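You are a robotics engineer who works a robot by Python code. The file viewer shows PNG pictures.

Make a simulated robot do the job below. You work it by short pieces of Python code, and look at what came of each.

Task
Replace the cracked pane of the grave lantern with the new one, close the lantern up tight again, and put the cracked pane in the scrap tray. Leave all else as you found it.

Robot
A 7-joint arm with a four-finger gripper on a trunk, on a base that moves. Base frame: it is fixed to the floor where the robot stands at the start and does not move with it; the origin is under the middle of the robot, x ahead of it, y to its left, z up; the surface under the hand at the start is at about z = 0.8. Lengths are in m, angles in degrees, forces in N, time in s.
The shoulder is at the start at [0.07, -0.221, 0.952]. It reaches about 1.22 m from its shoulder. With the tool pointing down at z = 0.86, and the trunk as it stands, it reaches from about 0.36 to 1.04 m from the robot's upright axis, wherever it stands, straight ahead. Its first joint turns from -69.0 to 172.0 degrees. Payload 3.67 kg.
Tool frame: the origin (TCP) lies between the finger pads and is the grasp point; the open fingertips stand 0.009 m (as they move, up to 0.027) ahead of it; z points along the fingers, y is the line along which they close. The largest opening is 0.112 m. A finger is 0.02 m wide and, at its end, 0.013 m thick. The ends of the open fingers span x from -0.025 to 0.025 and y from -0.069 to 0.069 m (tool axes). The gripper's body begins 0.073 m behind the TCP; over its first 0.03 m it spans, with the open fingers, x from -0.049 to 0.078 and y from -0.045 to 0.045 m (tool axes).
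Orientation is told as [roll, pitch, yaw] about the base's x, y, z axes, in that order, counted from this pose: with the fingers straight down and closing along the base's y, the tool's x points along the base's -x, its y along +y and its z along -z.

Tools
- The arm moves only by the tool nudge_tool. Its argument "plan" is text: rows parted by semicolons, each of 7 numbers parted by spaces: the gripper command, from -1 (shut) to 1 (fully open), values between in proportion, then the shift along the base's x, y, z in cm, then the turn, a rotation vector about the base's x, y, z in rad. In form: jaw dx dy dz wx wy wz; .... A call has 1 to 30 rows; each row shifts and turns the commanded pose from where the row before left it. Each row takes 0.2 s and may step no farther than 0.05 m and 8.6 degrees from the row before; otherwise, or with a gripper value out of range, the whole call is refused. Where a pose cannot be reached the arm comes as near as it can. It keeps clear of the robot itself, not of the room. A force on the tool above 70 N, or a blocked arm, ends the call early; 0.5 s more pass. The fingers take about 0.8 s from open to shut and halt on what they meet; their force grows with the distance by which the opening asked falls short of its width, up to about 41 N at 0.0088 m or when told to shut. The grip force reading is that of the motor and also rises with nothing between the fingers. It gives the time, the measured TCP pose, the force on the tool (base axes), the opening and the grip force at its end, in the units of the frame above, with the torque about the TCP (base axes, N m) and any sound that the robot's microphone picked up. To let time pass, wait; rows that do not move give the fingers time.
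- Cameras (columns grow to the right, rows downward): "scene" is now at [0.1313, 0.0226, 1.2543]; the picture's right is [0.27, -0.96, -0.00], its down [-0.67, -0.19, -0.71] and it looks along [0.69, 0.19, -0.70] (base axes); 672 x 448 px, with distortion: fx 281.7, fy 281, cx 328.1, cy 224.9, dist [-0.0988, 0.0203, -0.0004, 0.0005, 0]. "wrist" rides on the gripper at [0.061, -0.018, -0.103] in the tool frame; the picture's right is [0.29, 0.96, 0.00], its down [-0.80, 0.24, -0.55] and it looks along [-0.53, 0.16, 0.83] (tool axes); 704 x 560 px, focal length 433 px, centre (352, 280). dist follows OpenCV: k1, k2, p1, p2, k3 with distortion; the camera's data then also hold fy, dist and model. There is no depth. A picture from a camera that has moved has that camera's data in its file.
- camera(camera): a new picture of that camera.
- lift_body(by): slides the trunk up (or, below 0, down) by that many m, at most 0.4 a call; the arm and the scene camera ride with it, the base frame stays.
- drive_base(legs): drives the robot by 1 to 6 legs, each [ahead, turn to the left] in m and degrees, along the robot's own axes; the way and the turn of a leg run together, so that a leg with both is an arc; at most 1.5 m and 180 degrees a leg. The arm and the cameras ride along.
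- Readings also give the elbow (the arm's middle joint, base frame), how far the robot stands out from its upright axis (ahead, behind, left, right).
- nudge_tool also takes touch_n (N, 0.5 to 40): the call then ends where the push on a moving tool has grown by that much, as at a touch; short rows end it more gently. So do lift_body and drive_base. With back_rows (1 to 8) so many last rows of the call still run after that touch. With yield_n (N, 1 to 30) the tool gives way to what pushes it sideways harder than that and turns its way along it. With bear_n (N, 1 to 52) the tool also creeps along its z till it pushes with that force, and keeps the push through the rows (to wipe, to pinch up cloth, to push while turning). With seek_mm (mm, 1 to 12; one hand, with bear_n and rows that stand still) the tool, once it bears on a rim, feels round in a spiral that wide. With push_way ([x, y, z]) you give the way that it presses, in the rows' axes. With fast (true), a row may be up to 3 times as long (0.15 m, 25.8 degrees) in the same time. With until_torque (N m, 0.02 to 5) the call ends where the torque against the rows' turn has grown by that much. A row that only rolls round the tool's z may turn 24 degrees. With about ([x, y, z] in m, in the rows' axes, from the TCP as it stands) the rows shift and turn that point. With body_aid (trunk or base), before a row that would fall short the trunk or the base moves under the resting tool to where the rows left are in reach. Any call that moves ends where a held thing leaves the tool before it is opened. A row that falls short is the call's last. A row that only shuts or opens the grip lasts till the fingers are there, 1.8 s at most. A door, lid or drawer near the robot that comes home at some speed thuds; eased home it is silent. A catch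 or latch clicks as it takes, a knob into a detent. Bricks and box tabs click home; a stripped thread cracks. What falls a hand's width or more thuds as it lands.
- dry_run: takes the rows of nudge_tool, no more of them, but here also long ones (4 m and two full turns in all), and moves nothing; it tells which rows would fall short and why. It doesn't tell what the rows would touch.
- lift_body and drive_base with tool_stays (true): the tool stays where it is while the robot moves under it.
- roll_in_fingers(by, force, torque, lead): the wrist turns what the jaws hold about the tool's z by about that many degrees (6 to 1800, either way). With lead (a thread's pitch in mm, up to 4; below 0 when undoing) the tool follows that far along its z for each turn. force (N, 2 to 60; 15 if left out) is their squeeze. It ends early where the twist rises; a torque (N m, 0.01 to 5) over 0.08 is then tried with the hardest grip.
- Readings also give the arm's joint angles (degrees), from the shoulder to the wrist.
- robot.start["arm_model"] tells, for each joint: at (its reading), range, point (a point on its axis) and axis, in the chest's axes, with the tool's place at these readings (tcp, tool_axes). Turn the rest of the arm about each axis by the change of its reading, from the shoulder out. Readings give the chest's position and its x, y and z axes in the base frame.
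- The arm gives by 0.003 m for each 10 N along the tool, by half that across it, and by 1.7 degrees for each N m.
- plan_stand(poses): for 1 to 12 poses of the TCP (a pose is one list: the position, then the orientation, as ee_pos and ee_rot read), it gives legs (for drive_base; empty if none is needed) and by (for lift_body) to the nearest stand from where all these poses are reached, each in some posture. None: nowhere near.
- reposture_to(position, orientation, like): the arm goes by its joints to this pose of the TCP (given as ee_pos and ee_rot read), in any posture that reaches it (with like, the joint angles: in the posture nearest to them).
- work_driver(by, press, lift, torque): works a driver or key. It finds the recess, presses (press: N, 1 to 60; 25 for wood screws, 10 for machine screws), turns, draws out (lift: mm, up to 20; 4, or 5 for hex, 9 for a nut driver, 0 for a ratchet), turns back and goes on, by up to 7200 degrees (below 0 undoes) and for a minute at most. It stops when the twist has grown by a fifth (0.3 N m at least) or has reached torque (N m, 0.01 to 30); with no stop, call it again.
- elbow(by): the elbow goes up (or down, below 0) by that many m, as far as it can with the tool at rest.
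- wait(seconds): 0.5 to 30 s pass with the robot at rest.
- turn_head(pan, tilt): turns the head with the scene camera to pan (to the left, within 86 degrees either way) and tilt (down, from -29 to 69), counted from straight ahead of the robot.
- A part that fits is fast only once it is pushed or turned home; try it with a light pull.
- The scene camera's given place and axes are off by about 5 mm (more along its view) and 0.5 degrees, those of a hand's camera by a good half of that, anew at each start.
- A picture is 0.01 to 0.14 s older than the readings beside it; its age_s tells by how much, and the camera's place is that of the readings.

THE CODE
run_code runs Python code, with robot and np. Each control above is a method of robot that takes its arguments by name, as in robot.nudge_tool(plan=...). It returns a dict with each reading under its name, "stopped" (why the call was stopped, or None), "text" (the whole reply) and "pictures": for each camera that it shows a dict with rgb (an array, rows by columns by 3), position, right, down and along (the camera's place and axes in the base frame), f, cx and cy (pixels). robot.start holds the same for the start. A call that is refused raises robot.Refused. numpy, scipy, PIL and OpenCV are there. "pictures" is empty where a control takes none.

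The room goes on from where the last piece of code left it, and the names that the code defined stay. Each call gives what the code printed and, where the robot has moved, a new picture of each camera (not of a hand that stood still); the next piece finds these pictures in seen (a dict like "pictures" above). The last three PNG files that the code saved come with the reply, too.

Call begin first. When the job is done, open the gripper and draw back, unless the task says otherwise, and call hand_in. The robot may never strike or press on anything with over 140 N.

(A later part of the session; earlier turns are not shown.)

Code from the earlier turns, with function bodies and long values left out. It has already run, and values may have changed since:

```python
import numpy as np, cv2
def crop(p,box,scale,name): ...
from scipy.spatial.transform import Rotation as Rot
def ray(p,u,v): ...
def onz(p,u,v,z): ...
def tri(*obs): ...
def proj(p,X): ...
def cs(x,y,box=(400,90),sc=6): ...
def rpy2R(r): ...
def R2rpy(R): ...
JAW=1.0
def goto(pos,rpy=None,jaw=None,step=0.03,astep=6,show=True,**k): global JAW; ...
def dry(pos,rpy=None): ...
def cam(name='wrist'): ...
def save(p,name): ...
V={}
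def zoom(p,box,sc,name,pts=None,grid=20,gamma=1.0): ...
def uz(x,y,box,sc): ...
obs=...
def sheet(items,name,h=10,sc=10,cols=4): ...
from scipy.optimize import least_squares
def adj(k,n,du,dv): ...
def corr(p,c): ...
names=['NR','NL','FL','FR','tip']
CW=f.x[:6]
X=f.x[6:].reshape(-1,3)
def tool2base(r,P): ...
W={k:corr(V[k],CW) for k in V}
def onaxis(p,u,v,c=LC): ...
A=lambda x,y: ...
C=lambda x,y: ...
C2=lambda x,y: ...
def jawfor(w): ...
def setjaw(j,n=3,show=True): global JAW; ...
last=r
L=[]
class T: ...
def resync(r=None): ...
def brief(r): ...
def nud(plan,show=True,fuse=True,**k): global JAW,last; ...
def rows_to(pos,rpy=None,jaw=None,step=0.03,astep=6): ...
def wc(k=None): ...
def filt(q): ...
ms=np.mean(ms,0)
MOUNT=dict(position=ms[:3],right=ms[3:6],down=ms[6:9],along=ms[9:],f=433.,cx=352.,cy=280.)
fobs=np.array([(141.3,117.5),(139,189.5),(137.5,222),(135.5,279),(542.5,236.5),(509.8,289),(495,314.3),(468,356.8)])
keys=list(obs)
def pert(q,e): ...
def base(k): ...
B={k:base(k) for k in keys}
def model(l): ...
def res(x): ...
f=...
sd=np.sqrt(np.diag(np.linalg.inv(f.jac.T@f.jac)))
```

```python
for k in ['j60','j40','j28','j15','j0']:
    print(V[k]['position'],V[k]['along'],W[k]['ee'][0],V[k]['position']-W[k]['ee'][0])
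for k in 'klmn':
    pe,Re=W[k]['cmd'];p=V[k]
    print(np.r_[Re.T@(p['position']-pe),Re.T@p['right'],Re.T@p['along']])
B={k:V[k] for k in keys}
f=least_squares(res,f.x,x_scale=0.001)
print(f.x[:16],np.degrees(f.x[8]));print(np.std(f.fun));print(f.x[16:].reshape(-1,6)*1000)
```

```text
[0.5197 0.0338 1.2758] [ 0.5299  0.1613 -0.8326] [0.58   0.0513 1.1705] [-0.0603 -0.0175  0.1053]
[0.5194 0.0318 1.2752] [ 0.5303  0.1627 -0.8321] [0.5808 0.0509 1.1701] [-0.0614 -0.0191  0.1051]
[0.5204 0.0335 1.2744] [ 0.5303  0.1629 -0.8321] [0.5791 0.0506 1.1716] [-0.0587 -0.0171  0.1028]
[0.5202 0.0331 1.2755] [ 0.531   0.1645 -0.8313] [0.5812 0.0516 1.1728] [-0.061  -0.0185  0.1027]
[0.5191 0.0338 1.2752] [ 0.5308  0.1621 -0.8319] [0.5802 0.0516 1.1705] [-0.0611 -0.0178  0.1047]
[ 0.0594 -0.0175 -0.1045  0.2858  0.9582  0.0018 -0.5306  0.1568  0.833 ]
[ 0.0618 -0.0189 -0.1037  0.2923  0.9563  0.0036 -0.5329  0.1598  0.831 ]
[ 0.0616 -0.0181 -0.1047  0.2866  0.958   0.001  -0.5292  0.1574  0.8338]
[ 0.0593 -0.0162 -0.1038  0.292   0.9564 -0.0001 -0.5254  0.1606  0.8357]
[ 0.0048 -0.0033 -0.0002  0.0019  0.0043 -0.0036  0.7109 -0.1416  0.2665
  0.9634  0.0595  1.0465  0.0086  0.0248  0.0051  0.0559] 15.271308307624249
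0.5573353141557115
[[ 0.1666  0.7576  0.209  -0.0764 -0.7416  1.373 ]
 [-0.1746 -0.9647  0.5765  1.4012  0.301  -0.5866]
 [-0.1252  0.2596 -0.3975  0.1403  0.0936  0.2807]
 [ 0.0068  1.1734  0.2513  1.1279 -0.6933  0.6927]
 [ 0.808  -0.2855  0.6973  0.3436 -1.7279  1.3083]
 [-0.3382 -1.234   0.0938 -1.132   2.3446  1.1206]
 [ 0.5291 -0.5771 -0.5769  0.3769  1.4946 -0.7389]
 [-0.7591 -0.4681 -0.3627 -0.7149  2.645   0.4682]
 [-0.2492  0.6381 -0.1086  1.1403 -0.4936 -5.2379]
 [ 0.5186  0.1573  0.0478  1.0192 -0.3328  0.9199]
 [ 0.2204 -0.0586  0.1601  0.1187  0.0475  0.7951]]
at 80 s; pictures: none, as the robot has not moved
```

```python
ms=[]
for k in ['j60','j40','j28','j15','j0','g','h','k','l','m','n']:
    pe,Re=W[k].get('cmd',W[k]['ee']);p=V[k]
    ms.append(np.r_[Re.T@(p['position']-pe),Re.T@p['right'],Re.T@p['down'],Re.T@p['along']])
ms=np.mean(ms,0);print(ms)
MOUNT=dict(position=ms[:3],right=ms[3:6],down=ms[6:9],along=ms[9:],f=433.,cx=352.,cy=280.)
def place(M,pe,Re,rgb=None):
    o=dict(M);o['position']=pe+Re@M['position']
    for a in('right','down','along'):o[a]=Re@M[a]
    o['rgb']=rgb;o['cmd']=(pe.copy(),Re.copy());return o
B={k:(place(MOUNT,*W[k]['cmd']) if k in 'klmn' else V[k]) for k in keys}
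f=least_squares(res,f.x,x_scale=0.001)
print(f.x[:16],np.degrees(f.x[8]));print(np.std(f.fun));print(f.x[16:].reshape(-1,6)[-4:]*1000)
CW=f.x[:6].copy();MT=corr(MOUNT,CW);print(MT)
LC=f.x[6:8].copy();YAW=np.degrees(f.x[8])
for k in V:
    W[k]=place(MT,*W[k]['cmd'],V[k]['rgb']) if k in('k','l','m','n') else corr(V[k],CW)
def wc(k=None):
    p=cam(); q=place(MT,T.p,T.R,p['rgb']); q['ee']=(np.array(last['ee_pos']),rpy2R(last['ee_rot']))
    if k: V[k]=p;W[k]=q
    return q
for lab,q in dict(fl_topR=(277,815),fl_topL=(466,855),fl_botR=(296,737),fl_botL=(480,778),neck_botR=(350,668),neck_botL=(462,700),chim_topR=(286,648),chim_topL=(532,700),chim_botR=(312,530),chim_botL=(560,582),tip=(352,927)).items():
    print(lab,onaxis(W['c'],*uz(*q,(190,200),4),c=LC))
goto([*LC,1.10],[0,0,15],jaw=jawfor(0.055))
goto([*LC,1.075],[0,0,15],step=0.01)
q=wc('o'); zoom(q,(200,100,500,400),3,'a.png',pts=[[*LC,1.0467]])
```

```text
[ 0.0608 -0.0177 -0.1042  0.2885  0.9575  0.0008 -0.7973  0.2407 -0.5536
 -0.5302  0.1591  0.8328]
[ 0.0049 -0.0029 -0.0002  0.0027  0.0029 -0.0026  0.7107 -0.1422  0.2645
  0.9642  0.0594  1.0471  0.0089  0.0249  0.0051  0.0562] 15.153612320038821
0.5650320219474011
[[ 0.0567 -0.6372 -0.125  -0.8609  0.4504 -1.6315]
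 [ 0.2789  0.2989 -0.3064  1.945  -1.9638 -3.1779]
 [-0.1872  0.3225  0.169   1.9324  1.2454 -1.0142]
 [-0.0961  0.8937 -0.113   1.1973  2.5263  2.9954]]
{'position': array([ 0.0646, -0.0137, -0.1028]), 'right': array([ 0.2921,  0.9564, -0.0002]), 'down': array([-0.7979,  0.2436, -0.5513]), 'along': array([-0.5272,  0.1612,  0.8343]), 'f': 433.0, 'cx': 352.0, 'cy': 280.0}
fl_topR (np.float64(1.0333819093720649), np.float64(0.015025133632901358))
fl_topL (np.float64(1.0336296948892478), np.float64(0.014125096797303163))
fl_botR (np.float64(1.0217277362618706), np.float64(0.015047337339500097))
fl_botL (np.float64(1.022158655513917), np.float64(0.013685059955848174))
neck_botR (np.float64(1.0100692544567607), np.float64(0.009555044628224112))
neck_botL (np.float64(1.0113053906604892), np.float64(0.008365686792320153))
chim_topR (np.float64(1.0091235307493387), np.float64(0.019742716138934913))
chim_topL (np.float64(1.0091249505577036), np.float64(0.01896116478518607))
chim_botR (np.float64(0.9907990588936325), np.float64(0.020260332351268708))
chim_botL (np.float64(0.9904888060910998), np.float64(0.019352584737391057))
tip (np.float64(1.0470376138095738), np.float64(0.00024336130063766306))
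cmd [ 0.7107 -0.1422  1.0999] [ 0.  0. 15.] | pos [ 0.7109 -0.142   1.0991] rot [-0.1, 0.3, 15.0] F [-0.4, -0.8, 0.3] T [0.0, 0.0, 0.01] open 0.0549 ff 0.1 stop None
cmd [ 0.7106 -0.1421  1.0749] [ 0.  0. 15.] | pos [ 0.71   -0.1412  1.0742] rot [-0.1, 0.3, 14.9] F [-0.3, -0.5, 0.9] T [-0.01, 0.01, -0.02] open 0.0549 ff 0.0 stop None
at 83 s; pictures: scene, wrist, a.png
```

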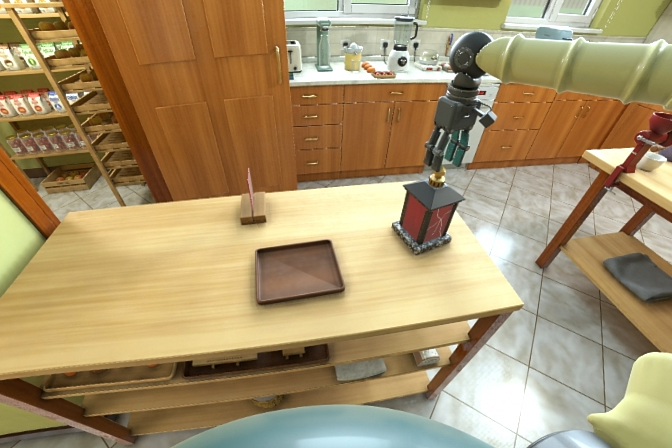

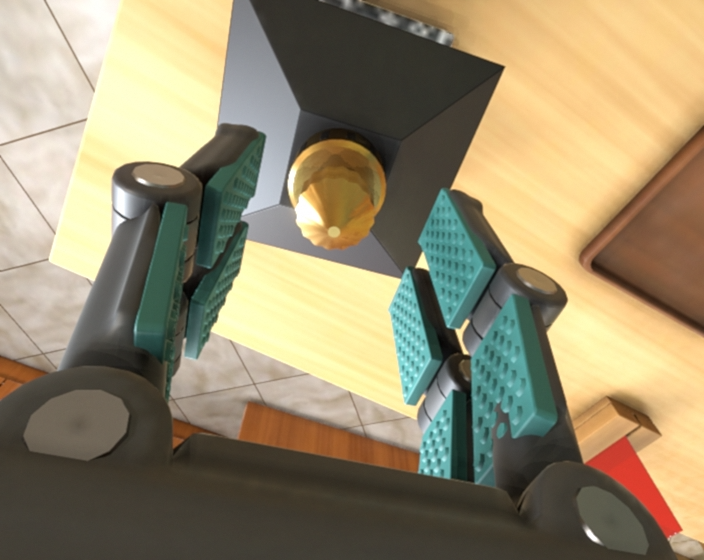

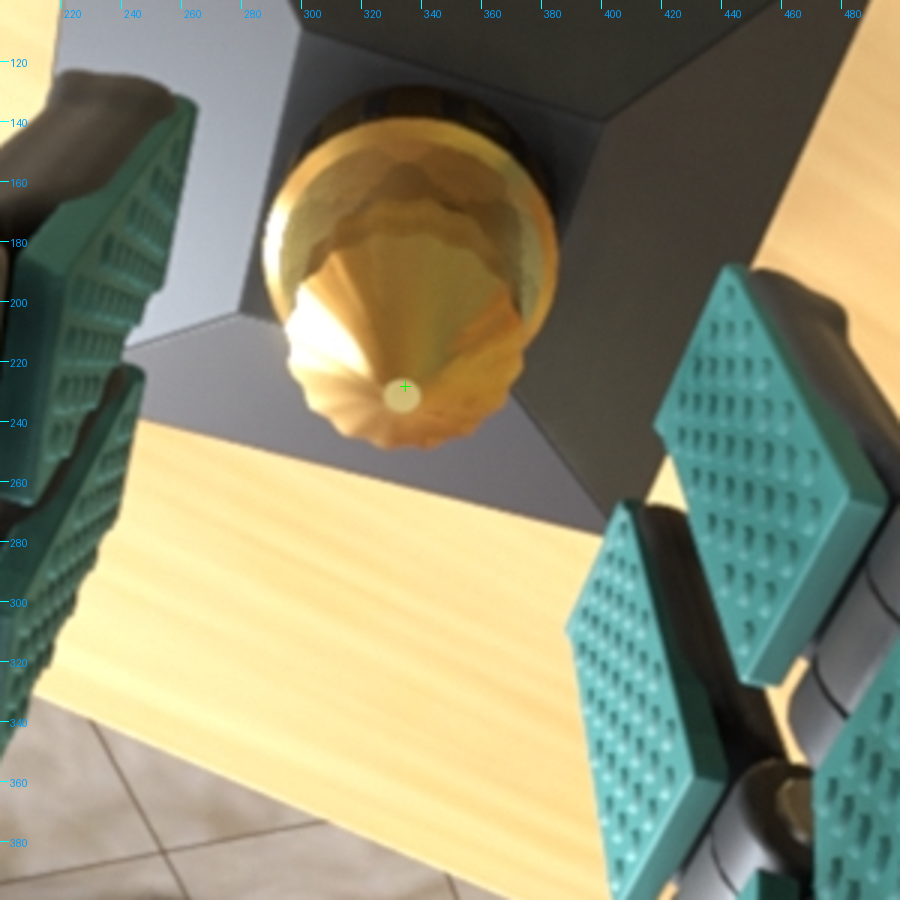

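```python
goto([LC[0]+0.0005,LC[1],1.042],[0,0,15],step=0.008,jaw=jawfor(0.045))
q=wc('p'); zoom(q,(180,130,480,430),3,'a.png',pts=[[*LC,1.047]])
```

```text
cmd [ 0.7113 -0.1421  1.0419] [-0.  0. 15.] | pos [ 0.7128 -0.1414  1.0411] rot [-0.1, 0.3, 14.9] F [0.3, -0.1, -0.9] T [0.0, -0.02, 0.01] open 0.0449 ff 0.1 stop None
at 84 s; pictures: scene, wrist, a.png
```

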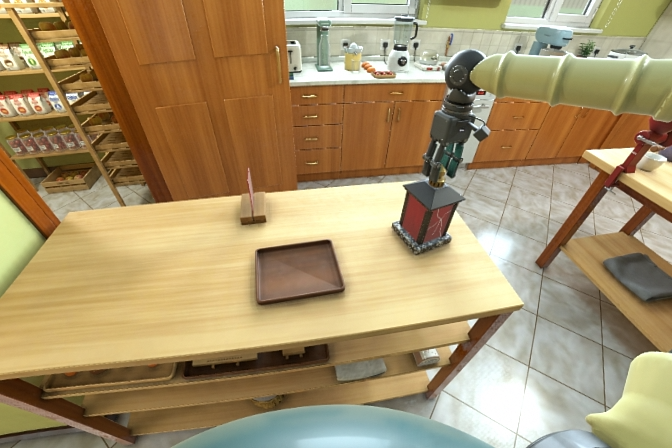

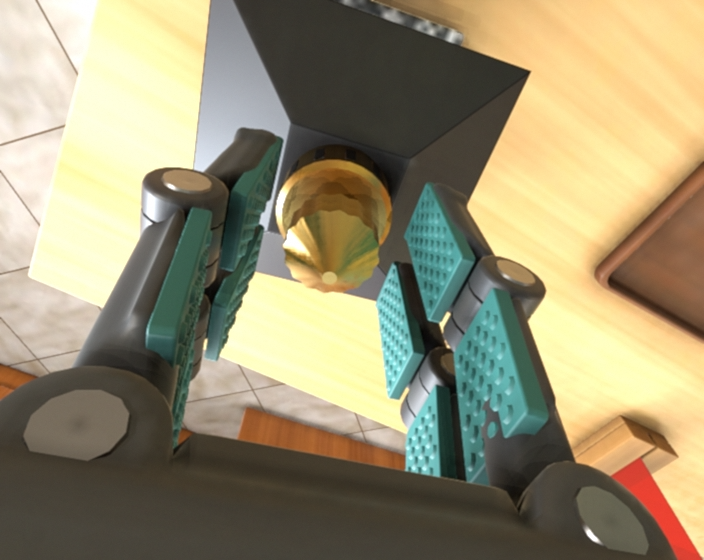

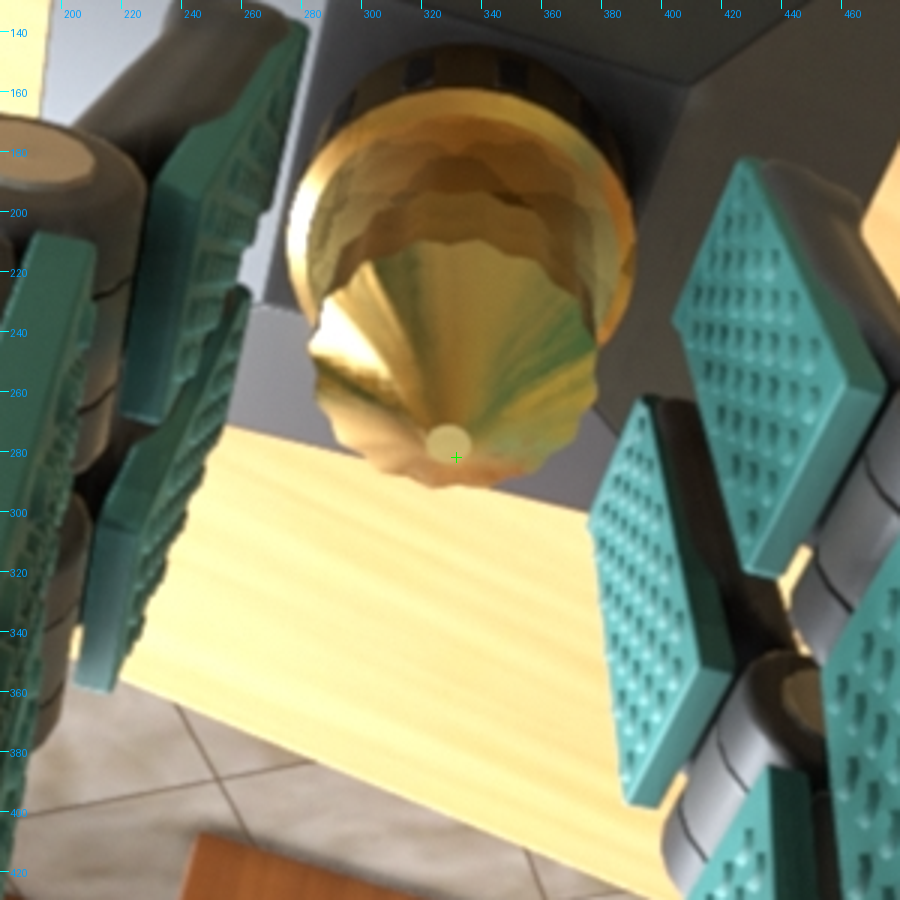

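```python
goto(T.p+[-0.0008,-0.0004,0],step=0.008)
r=setjaw(jawfor(0.030),2)
r=setjaw(jawfor(0.020),3)
for i in range(5):
    r=nud([[JAW,0,0,0,0,0,np.radians(2)]]*2)
q=wc('q')
```

```text
cmd [ 0.7105 -0.1425  1.0419] [-0.  0. 15.] | pos [ 0.7112 -0.1412  1.0419] rot [-0.1, 0.3, 14.9] F [-0.1, 0.2, 0.3] T [0.04, -0.01, -0.02] open 0.0449 ff 0.0 stop None
cmd [ 0.7105 -0.1425  1.0419] [-0.  0. 15.] | pos [ 0.7116 -0.141   1.0414] rot [0.0, 0.3, 14.9] F [0.5, -0.6, -0.1] T [0.01, -0.02, 0.01] open 0.0303 ff 0.0 stop None
  >> mean force: [-0.27, -0.28, -0.17]
cmd [ 0.7105 -0.1425  1.0419] [-0.  0. 15.] | pos [ 0.7115 -0.1416  1.0415] rot [0.0, 0.3, 14.9] F [1.2, -2.4, 0.7] T [-0.01, -0.02, -0.02] open 0.0254 ff 19.5 stop None
  >> mean force: [1.26, -2.18, 0.18]
cmd [ 0.7105 -0.1425  1.0419] [ 0.   0.1 18.9] | pos [ 0.7115 -0.1416  1.0415] rot [0.1, 0.2, 18.6] F [2.5, -1.7, 2.5] T [0.0, 0.0, -0.1] open 0.0254 ff 19.3 stop None
cmd [ 0.7105 -0.1425  1.0419] [ 0.   0.1 22.9] | pos [ 0.7115 -0.1416  1.0415] rot [0.1, 0.1, 22.8] F [2.2, -1.6, 2.0] T [-0.01, -0.02, -0.1] open 0.0254 ff 19.6 stop None
cmd [ 0.7105 -0.1425  1.0419] [ 0.   0.1 26.9] | pos [ 0.7115 -0.1415  1.0415] rot [0.2, 0.2, 26.6] F [2.1, -1.6, -0.2] T [0.01, -0.08, -0.05] open 0.0254 ff 19.7 stop None
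cmd [ 0.7105 -0.1425  1.0419] [ 0.   0.1 30.9] | pos [ 0.7115 -0.1415  1.0415] rot [0.1, 0.1, 31.0] F [1.6, -2.1, 0.4] T [-0.03, -0.09, -0.03] open 0.0254 ff 19.4 stop None
cmd [ 0.7105 -0.1425  1.0419] [ 0.   0.1 34.9] | pos [ 0.7114 -0.1415  1.0415] rot [0.1, 0.2, 34.8] F [2.4, -1.9, -0.2] T [-0.01, -0.01, -0.03] open 0.0254 ff 19.5 stop None
at 90 s; pictures: scene, wrist
```

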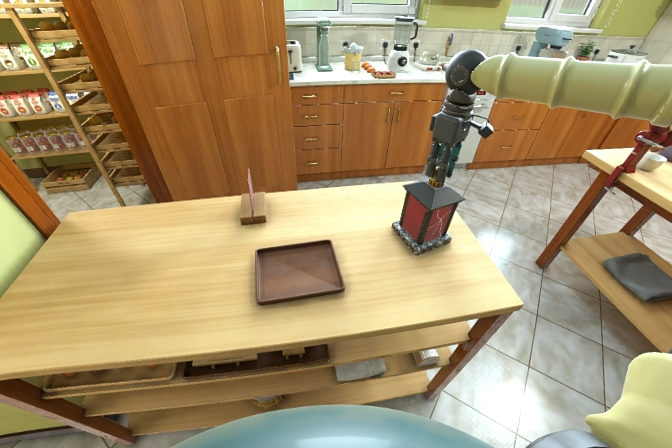

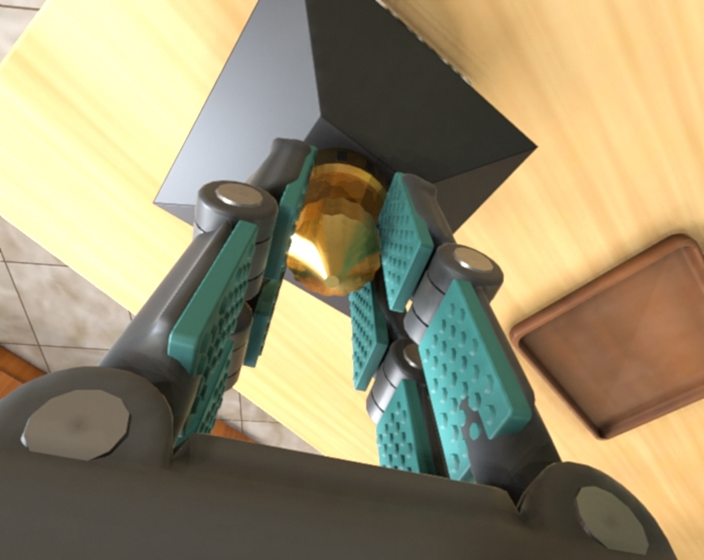

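```python
goto(T.p+[0.0003,-0.0003,0],step=0.008)
r=robot.roll_in_fingers(by=-360,force=15,lead=-1.5); last=r; print(r['text'])
```

```text
cmd [ 0.7108 -0.1428  1.0419] [ 0.   0.1 34.9] | pos [ 0.7114 -0.1415  1.0415] rot [0.1, 0.2, 34.8] F [2.3, -2.3, 0.6] T [-0.02, -0.01, -0.05] open 0.0254 ff 19.6 stop None
t: 121.3
ee_pos: [0.7103, -0.1422, 1.0428]
ee_rot: [-0.1, 0.1, 35.5]
ft_force: [1.1, 0.4, 0.1]
mean force: [0.01, 0.53, -0.26]
wrist_torque: [0.01, 0.01, -0.03]
opening: 0.0386
finger_force: 0.0
joint angles: [153.2, 37.9, 16.1, 104.4, -47.1, -63.6, -12.0]
elbow: [0.294, -0.2882, 1.4585]
trunk travel left (down, up): [-0.549, 0.291]
robot x, y, heading: [0.0097, 0.2466, -0.8]
stands out: [0.766, 0.28, 0.3, 0.628]
chest position: [0.0135, 0.2455, 1.1019]
chest axes: [[0.9999, -0.0137, -0.0002], [0.0137, 0.9999, 0.0006], [0.0002, -0.0006, 1.0]]
head pan, tilt: [-7.9, 41.9]
fingers rolled: -360.0
strokes: 4
at 121 s; pictures: scene, wrist
```

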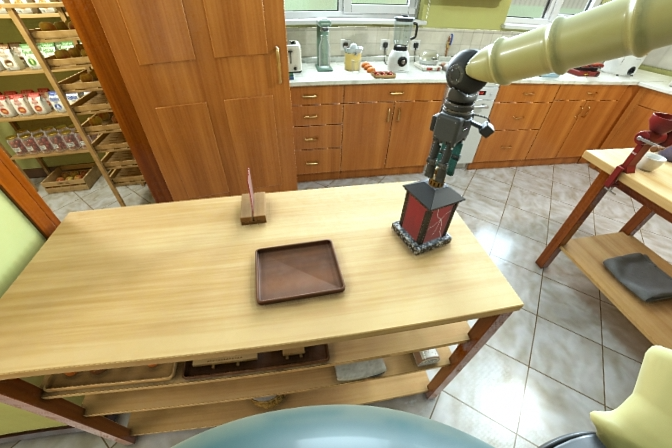

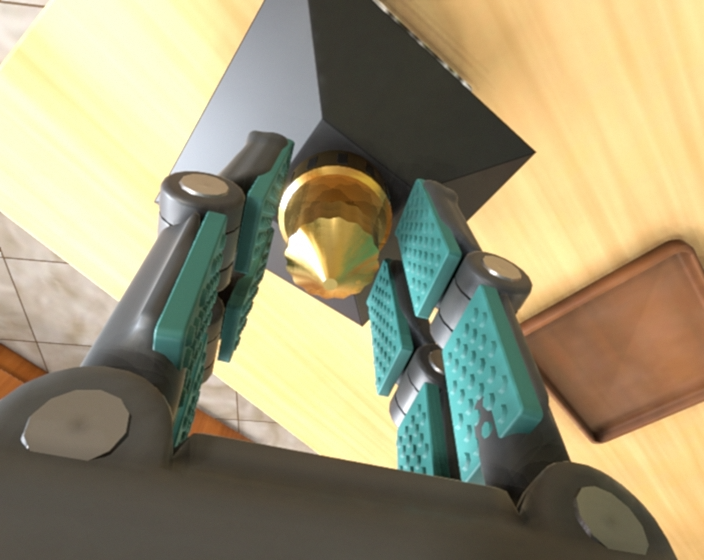

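```python
T.p=T.p+[0,0,0.0015]
r=robot.roll_in_fingers(by=-720,force=15,lead=-1.5); last=r; print(r['text'])
```

```text
t: 178.0
ee_pos: [0.7102, -0.1416, 1.0475]
ee_rot: [-0.3, 0.7, 35.9]
ft_force: [0.4, 0.2, 0.0]
mean force: [-0.53, 0.01, -0.61]
wrist_torque: [0.02, 0.01, 0.02]
opening: 0.0386
finger_force: 0.0
joint angles: [155.8, 16.6, -3.3, 104.0, -18.4, -51.9, -35.1]
elbow: [0.3138, -0.1315, 1.5388]
trunk travel left (down, up): [-0.549, 0.291]
robot x, y, heading: [0.0097, 0.2466, -0.8]
stands out: [0.76, 0.28, 0.3, 0.452]
chest position: [0.0135, 0.2461, 1.1024]
chest axes: [[0.9999, -0.0137, -0.0002], [0.0137, 0.9999, 0.0004], [0.0002, -0.0004, 1.0]]
head pan, tilt: [-7.9, 41.9]
fingers rolled: -720.0
strokes: 6
at 178 s; pictures: scene, wrist
```

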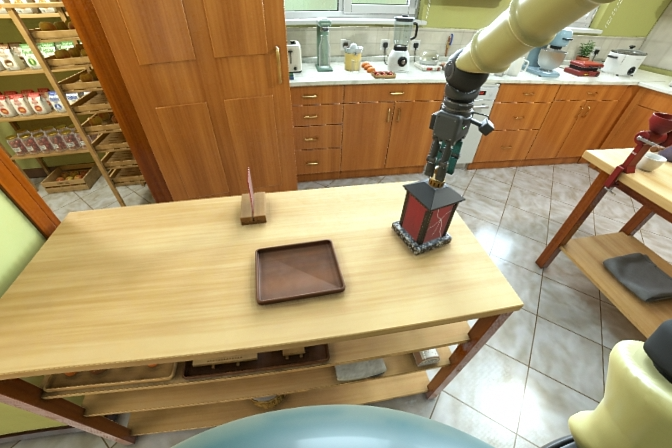

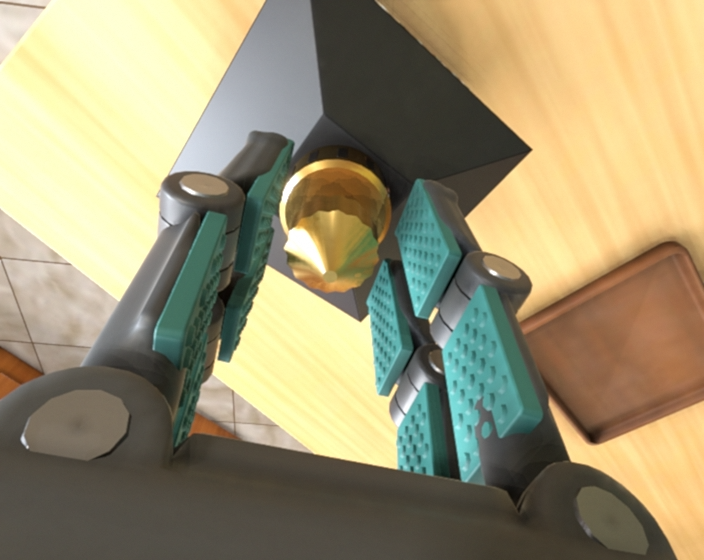

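```python
resync(); T.p[:2]=[0.7105,-0.1422]; T.n=3
q=wc('r')
for dz in (0,0.002,0.004,0.006):
    print(dz,proj(q,[[*LC,1.047+dz]])[0]-proj(q,[[*LC,1.0095]])[0])
print('p',proj(W['p'],[[*LC,1.047]])[0]-proj(W['p'],[[*LC,1.0095]])[0])
zoom(q,(180,130,480,430),3,'a.png',pts=[[*LC,1.047]])
goto([*LC,1.11],step=0.015,jaw=jawfor(0.05))
goto([0.60,-0.17,1.12],[0,-25,15],jaw=1)
goto([0.60,-0.17,1.06],[0,-50,15])
q=wc('s'); print(last['joint angles'])
```

```text
0 [-4.3957 55.5353]
0.002 [-4.6946 59.3122]
0.004 [-5.002  63.1959]
0.006 [-5.3182 67.1909]
p [-4.23   60.5355]
cmd [ 0.7107 -0.1424  1.1098] [-0.3  0.7 35.9] | pos [ 0.7109 -0.1431  1.1093] rot [-0.3, 0.7, 35.9] F [-0.3, 0.4, 0.4] T [0.0, -0.01, 0.04] open 0.0503 ff 0.0 stop None
cmd [ 0.6    -0.1703  1.1199] [  0.  -25.1  15.1] | pos [ 0.6    -0.1714  1.1195] rot [0.1, -25.3, 15.2] F [0.3, -1.8, -1.5] T [0.04, 0.02, -0.01] open 0.1119 ff 0.0 stop None
cmd [ 0.6001 -0.1696  1.0599] [  0.  -50.   14.9] | pos [ 0.6007 -0.1675  1.0593] rot [0.1, -49.9, 14.8] F [0.0, 0.2, -0.7] T [0.01, -0.01, 0.02] open 0.1119 ff 0.1 stop None
[167.5, 5.0, -33.0, 136.7, 101.7, -38.3, -139.3]
at 183 s; pictures: scene, wrist, a.png
```

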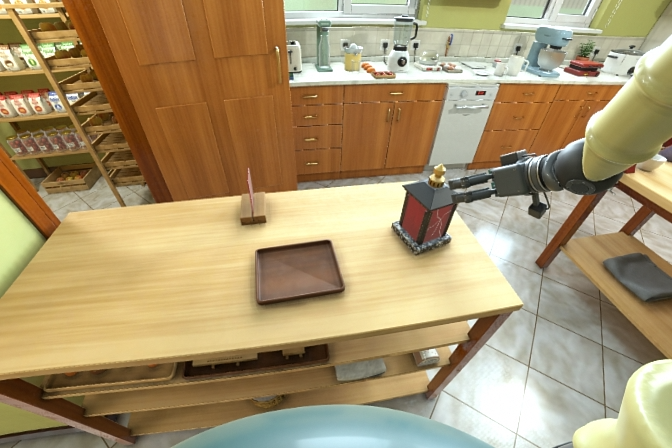

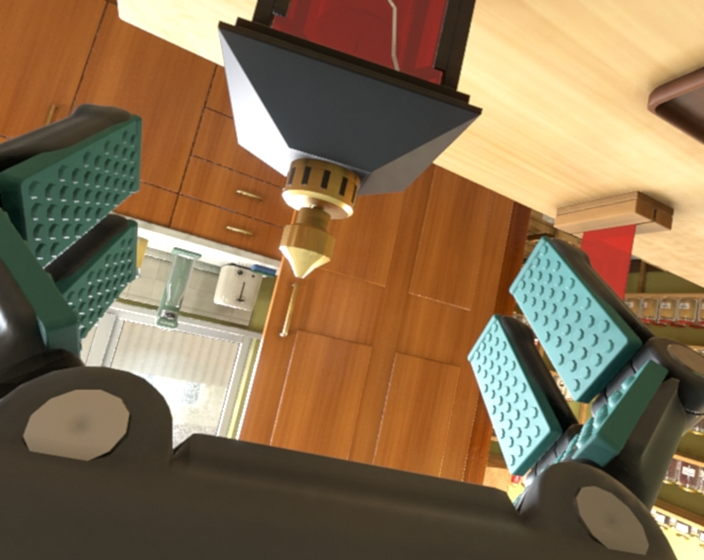

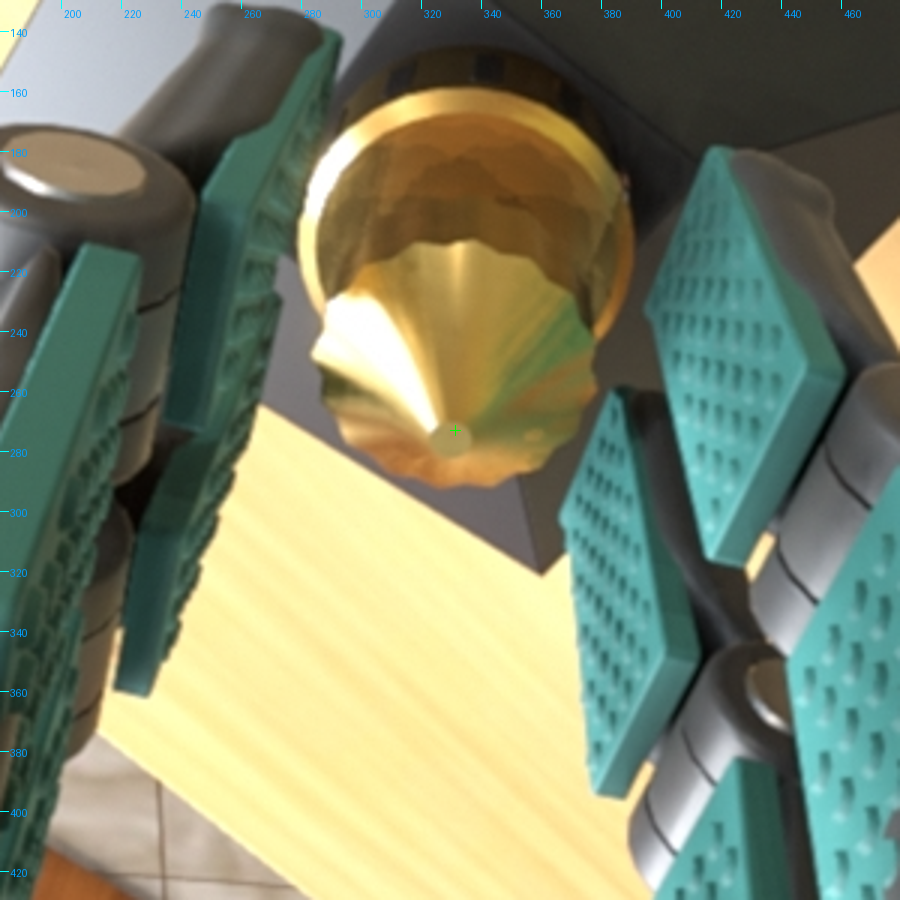

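```python
zoom(W['s'],(255,145,385,290),7,'a.png',pts=[[*LC,1.047],[*LC,1.0095]],grid=10)
```

```text
at 183 s; pictures: a.png
```

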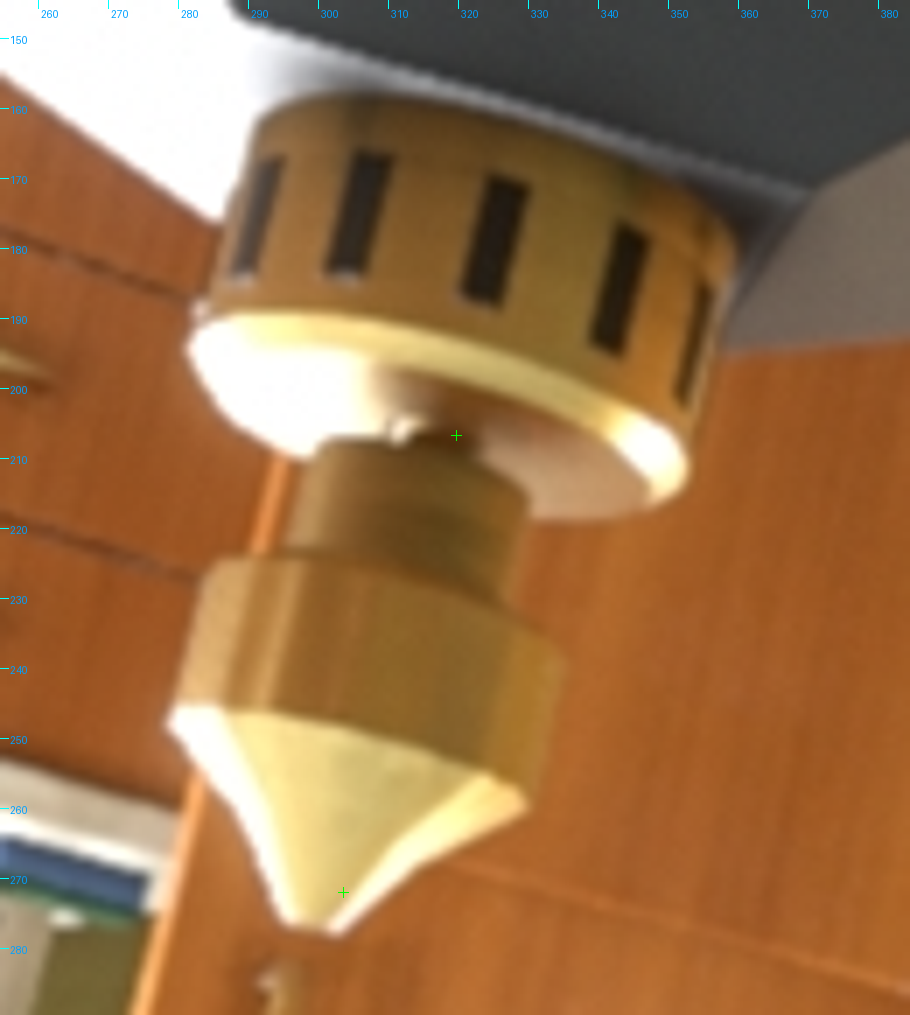

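```python
goto([0.60,-0.17,1.12],[0,-25,15])
goto([*LC,1.12],[0,0,35],jaw=jawfor(0.045))
goto([*LC,1.075],[0,0,35],step=0.015)
goto([*LC,1.046],[0,0,35],step=0.008)
q=wc('t'); zoom(q,(180,130,480,430),3,'a.png',pts=[[*LC,1.051]]); print(last['joint angles'])
```

```text
cmd [ 0.6    -0.1697  1.1202] [ -0.1 -25.   15. ] | pos [ 0.5998 -0.1681  1.1215] rot [-0.3, -24.8, 14.9] F [0.2, -0.7, -0.7] T [0.03, 0.01, 0.03] open 0.1119 ff 0.1 stop None
cmd [ 0.7106 -0.1423  1.1199] [ 0.  0. 35.] | pos [ 0.7104 -0.1428  1.1191] rot [0.1, 0.1, 35.2] F [-0.3, 0.1, -0.3] T [0.02, 0.02, 0.01] open 0.0454 ff 0.1 stop None
cmd [ 0.7106 -0.1421  1.075 ] [ 0. -0. 35.] | pos [ 0.7103 -0.1418  1.0753] rot [0.1, -0.1, 35.1] F [0.4, 0.7, -1.1] T [0.02, 0.01, 0.04] open 0.0454 ff 0.0 stop None
cmd [ 0.7107 -0.142   1.0458] [ 0.  0. 35.] | pos [ 0.7107 -0.1407  1.0443] rot [0.1, -0.1, 35.1] F [0.3, -0.6, -0.8] T [0.02, -0.04, -0.03] open 0.0454 ff 0.0 stop None
[147.3, -12.2, -29.9, 104.2, 31.1, -55.3, -75.5]
at 188 s; pictures: scene, wrist, a.png
```

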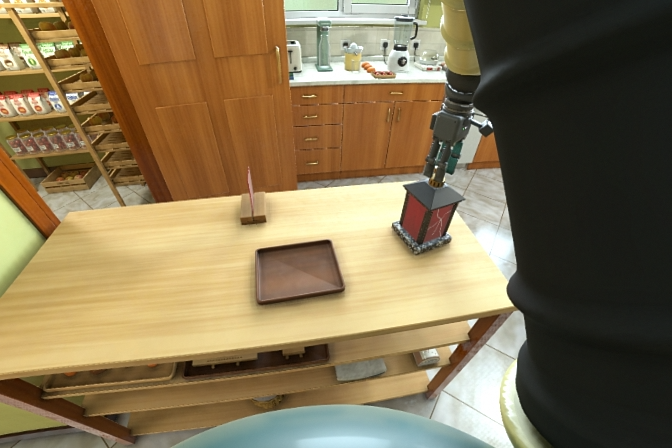

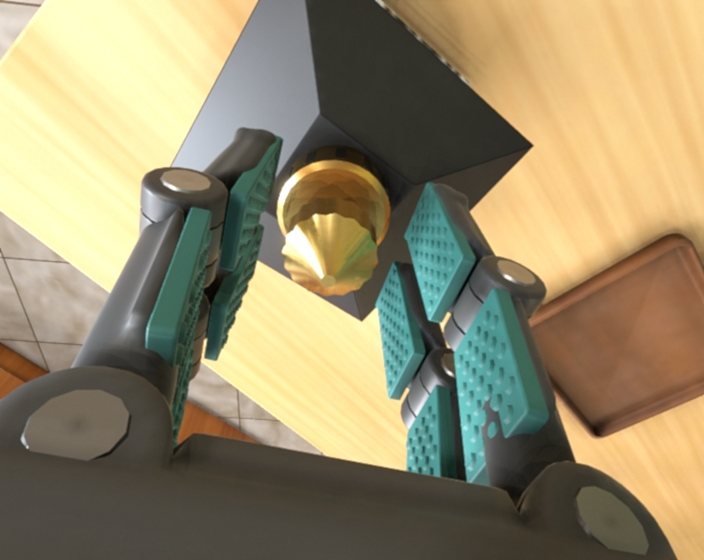

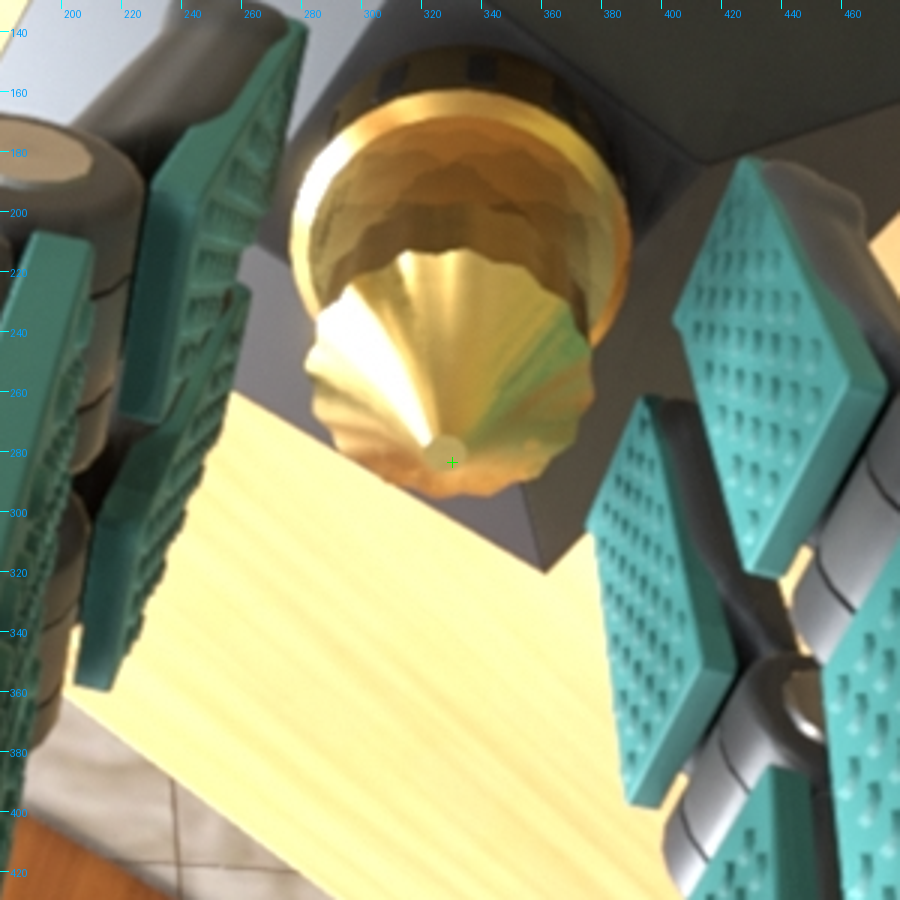

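```python
def repost(pos,rpy,like):
    global last
    r=robot.reposture_to(position=list(map(float,pos)),orientation=list(map(float,rpy)),like=like); last=r
    T.p=np.array(pos,float);T.R=rpy2R(rpy);T.n=6;T.nr=6
    brief(r);print(r['joint angles'],r['elbow']);return r
goto([*LC,1.16],step=0.02)
repost([*LC,1.16],[0,0,15],[150,40,40,100,-55,-75,10])
goto([*LC,1.075],[0,0,15],step=0.02)
goto([LC[0]-0.0003,LC[1]-0.0005,1.046],[0,0,15],step=0.008)
q=wc('t'); zoom(q,(180,130,480,430),3,'a.png',pts=[[*LC,1.051]]); print(last['joint angles'])
```

```text
cmd [ 0.7107 -0.1422  1.1599] [ 0. -0. 35.] | pos [ 0.711  -0.1419  1.1594] rot [0.1, -0.1, 35.1] F [0.5, -1.0, 0.3] T [-0.02, 0.02, -0.01] open 0.0454 ff 0.0 stop None
cmd [ 0.7107 -0.1422  1.16  ] [ 0.  0. 15.] | pos [ 0.7109 -0.1421  1.1608] rot [0.1, 0.0, 15.1] F [-0.3, 0.6, -0.2] T [0.03, -0.01, -0.01] open 0.0454 ff 0.0 stop None
[153.0, 45.7, 32.2, 98.3, -52.0, -82.3, 12.6] [0.2756, -0.3361, 1.4207]
cmd [ 0.7108 -0.1421  1.0751] [ 0.  0. 15.] | pos [ 0.7115 -0.1413  1.0755] rot [0.1, 0.0, 15.1] F [-0.8, 0.3, 0.2] T [0.01, 0.0, 0.02] open 0.0454 ff 0.1 stop None
cmd [ 0.7106 -0.1427  1.0459] [ 0.  0. 15.] | pos [ 0.7125 -0.1425  1.0455] rot [0.1, 0.0, 15.1] F [-0.3, -0.5, -0.1] T [0.03, 0.0, 0.0] open 0.0454 ff 0.0 stop None
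[147.5, 47.8, 29.5, 103.9, -57.6, -73.1, 15.6]
at 198 s; pictures: scene, wrist, a.png
```

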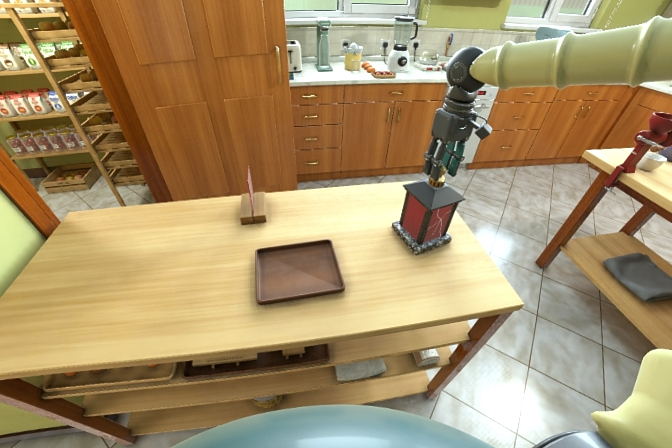

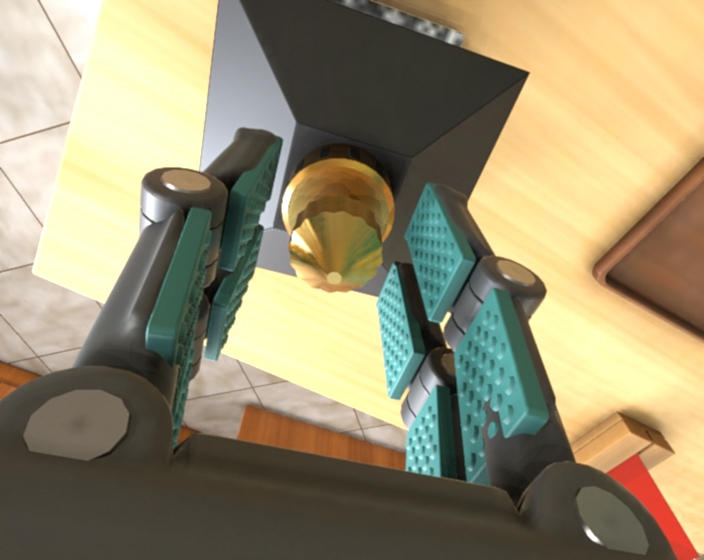

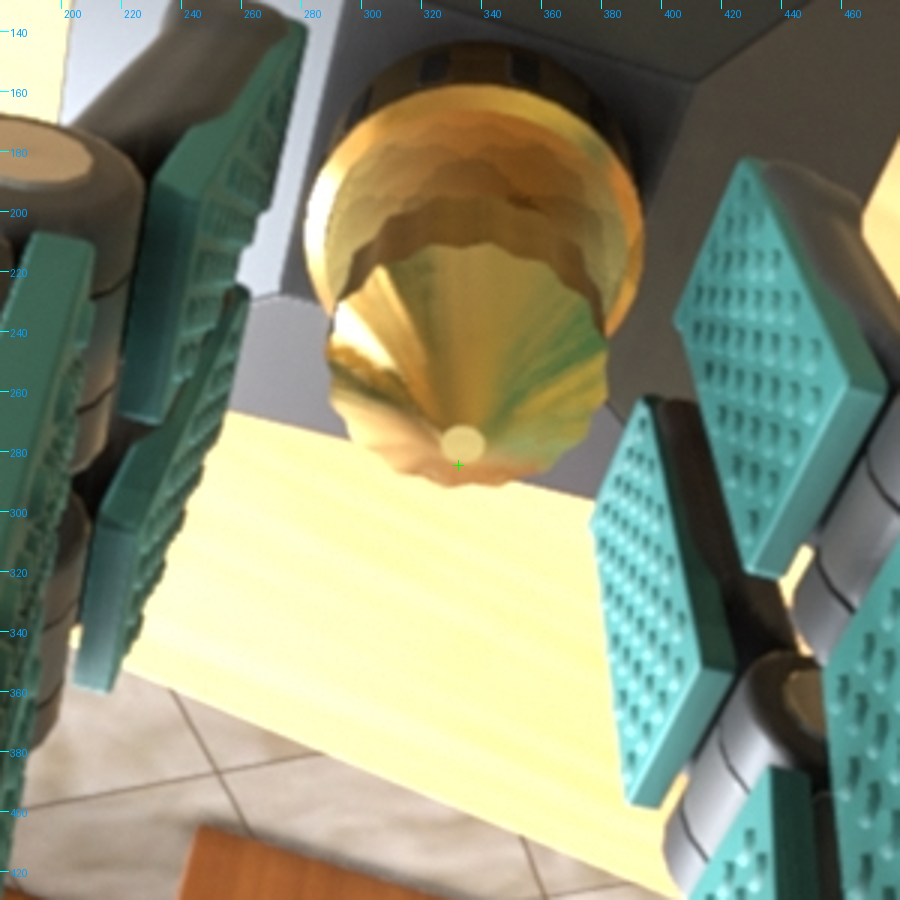

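```python
goto(T.p+[-0.0012,0.0002,0],step=0.008)
r=robot.roll_in_fingers(by=-720,force=15,lead=-1.25); last=r; print(r['text'])
```

```text
cmd [ 0.7094 -0.1425  1.0459] [ 0.  0. 15.] | pos [ 0.7093 -0.1419  1.0454] rot [0.1, 0.0, 15.1] F [0.2, 0.0, -0.2] T [0.0, -0.01, 0.01] open 0.0454 ff 0.0 stop None
t: 232.5
ee_pos: [0.7122, -0.1424, 1.0533]
ee_rot: [0.2, 0.2, -175.4]
ft_force: [-0.1, 0.7, -0.4]
wrist_torque: [0.0, 0.02, -0.05]
opening: 0.0259
finger_force: 41.1
joint angles: [146.8, 49.0, 31.7, 104.0, -59.1, -74.8, -152.9]
elbow: [0.2933, -0.3612, 1.3838]
trunk travel left (down, up): [-0.549, 0.291]
robot x, y, heading: [0.0097, 0.2466, -0.8]
stands out: [0.789, 0.28, 0.3, 0.701]
chest position: [0.0139, 0.2464, 1.1]
chest axes: [[0.9999, -0.0137, -0.0003], [0.0137, 0.9999, 0.0006], [0.0003, -0.0006, 1.0]]
head pan, tilt: [-7.9, 41.9]
fingers rolled: -530.0
strokes: 4
stopped: it has come off its thread and is still held
at 233 s; pictures: scene, wrist
```

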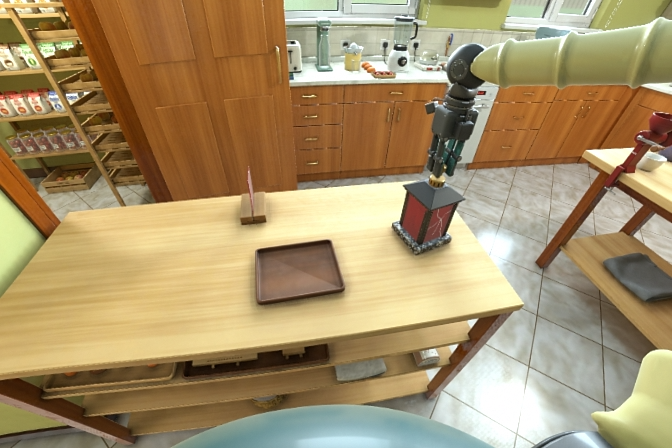

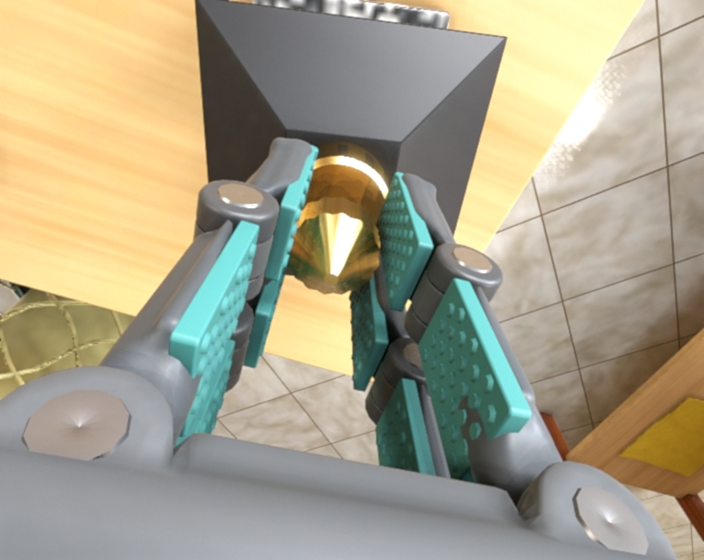

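```python
resync(); T.p[:2]=[0.7108,-0.1423];T.n=2; JAW=-1
goto(T.p+[0,0,0.02],step=0.004)
goto(T.p+[0,0,0.04],step=0.015)
goto([*LC,1.12],[0,0,100],astep=8)
goto([0.68,-0.15,1.12],[0,0,15],astep=8)
q=wc('u')
p=cam('scene'); zoom(p,(370,80,500,260),6,'a.png')
```

```text
cmd [ 0.7114 -0.1417  1.0729] [   0.2    0.2 -175.4] | pos [ 0.7125 -0.1404  1.072 ] rot [0.2, 0.2, -175.4] F [-0.2, -0.7, -0.5] T [0.0, -0.02, 0.0] open 0.0259 ff 40.2 stop None
cmd [ 0.7116 -0.1418  1.1125] [   0.2    0.2 -175.4] | pos [ 0.7122 -0.1422  1.1112] rot [0.3, 0.2, -175.4] F [1.2, 0.2, -1.0] T [0.01, 0.01, 0.02] open 0.0259 ff 40.8 stop None
cmd [ 0.7104 -0.1421  1.1199] [  0.    0.1 100. ] | pos [ 0.7092 -0.1416  1.1197] rot [0.1, 0.3, 100.1] F [0.1, 0.0, -0.1] T [-0.04, -0.03, 0.0] open 0.0259 ff 41.0 stop None
cmd [ 0.6799 -0.1499  1.1198] [ 0.1 -0.  15. ] | pos [ 0.6794 -0.1496  1.1186] rot [0.4, -0.1, 14.8] F [-0.3, 0.4, -0.9] T [0.03, -0.01, 0.0] open 0.0259 ff 41.0 stop None
at 240 s; pictures: scene, wrist, a.png
```

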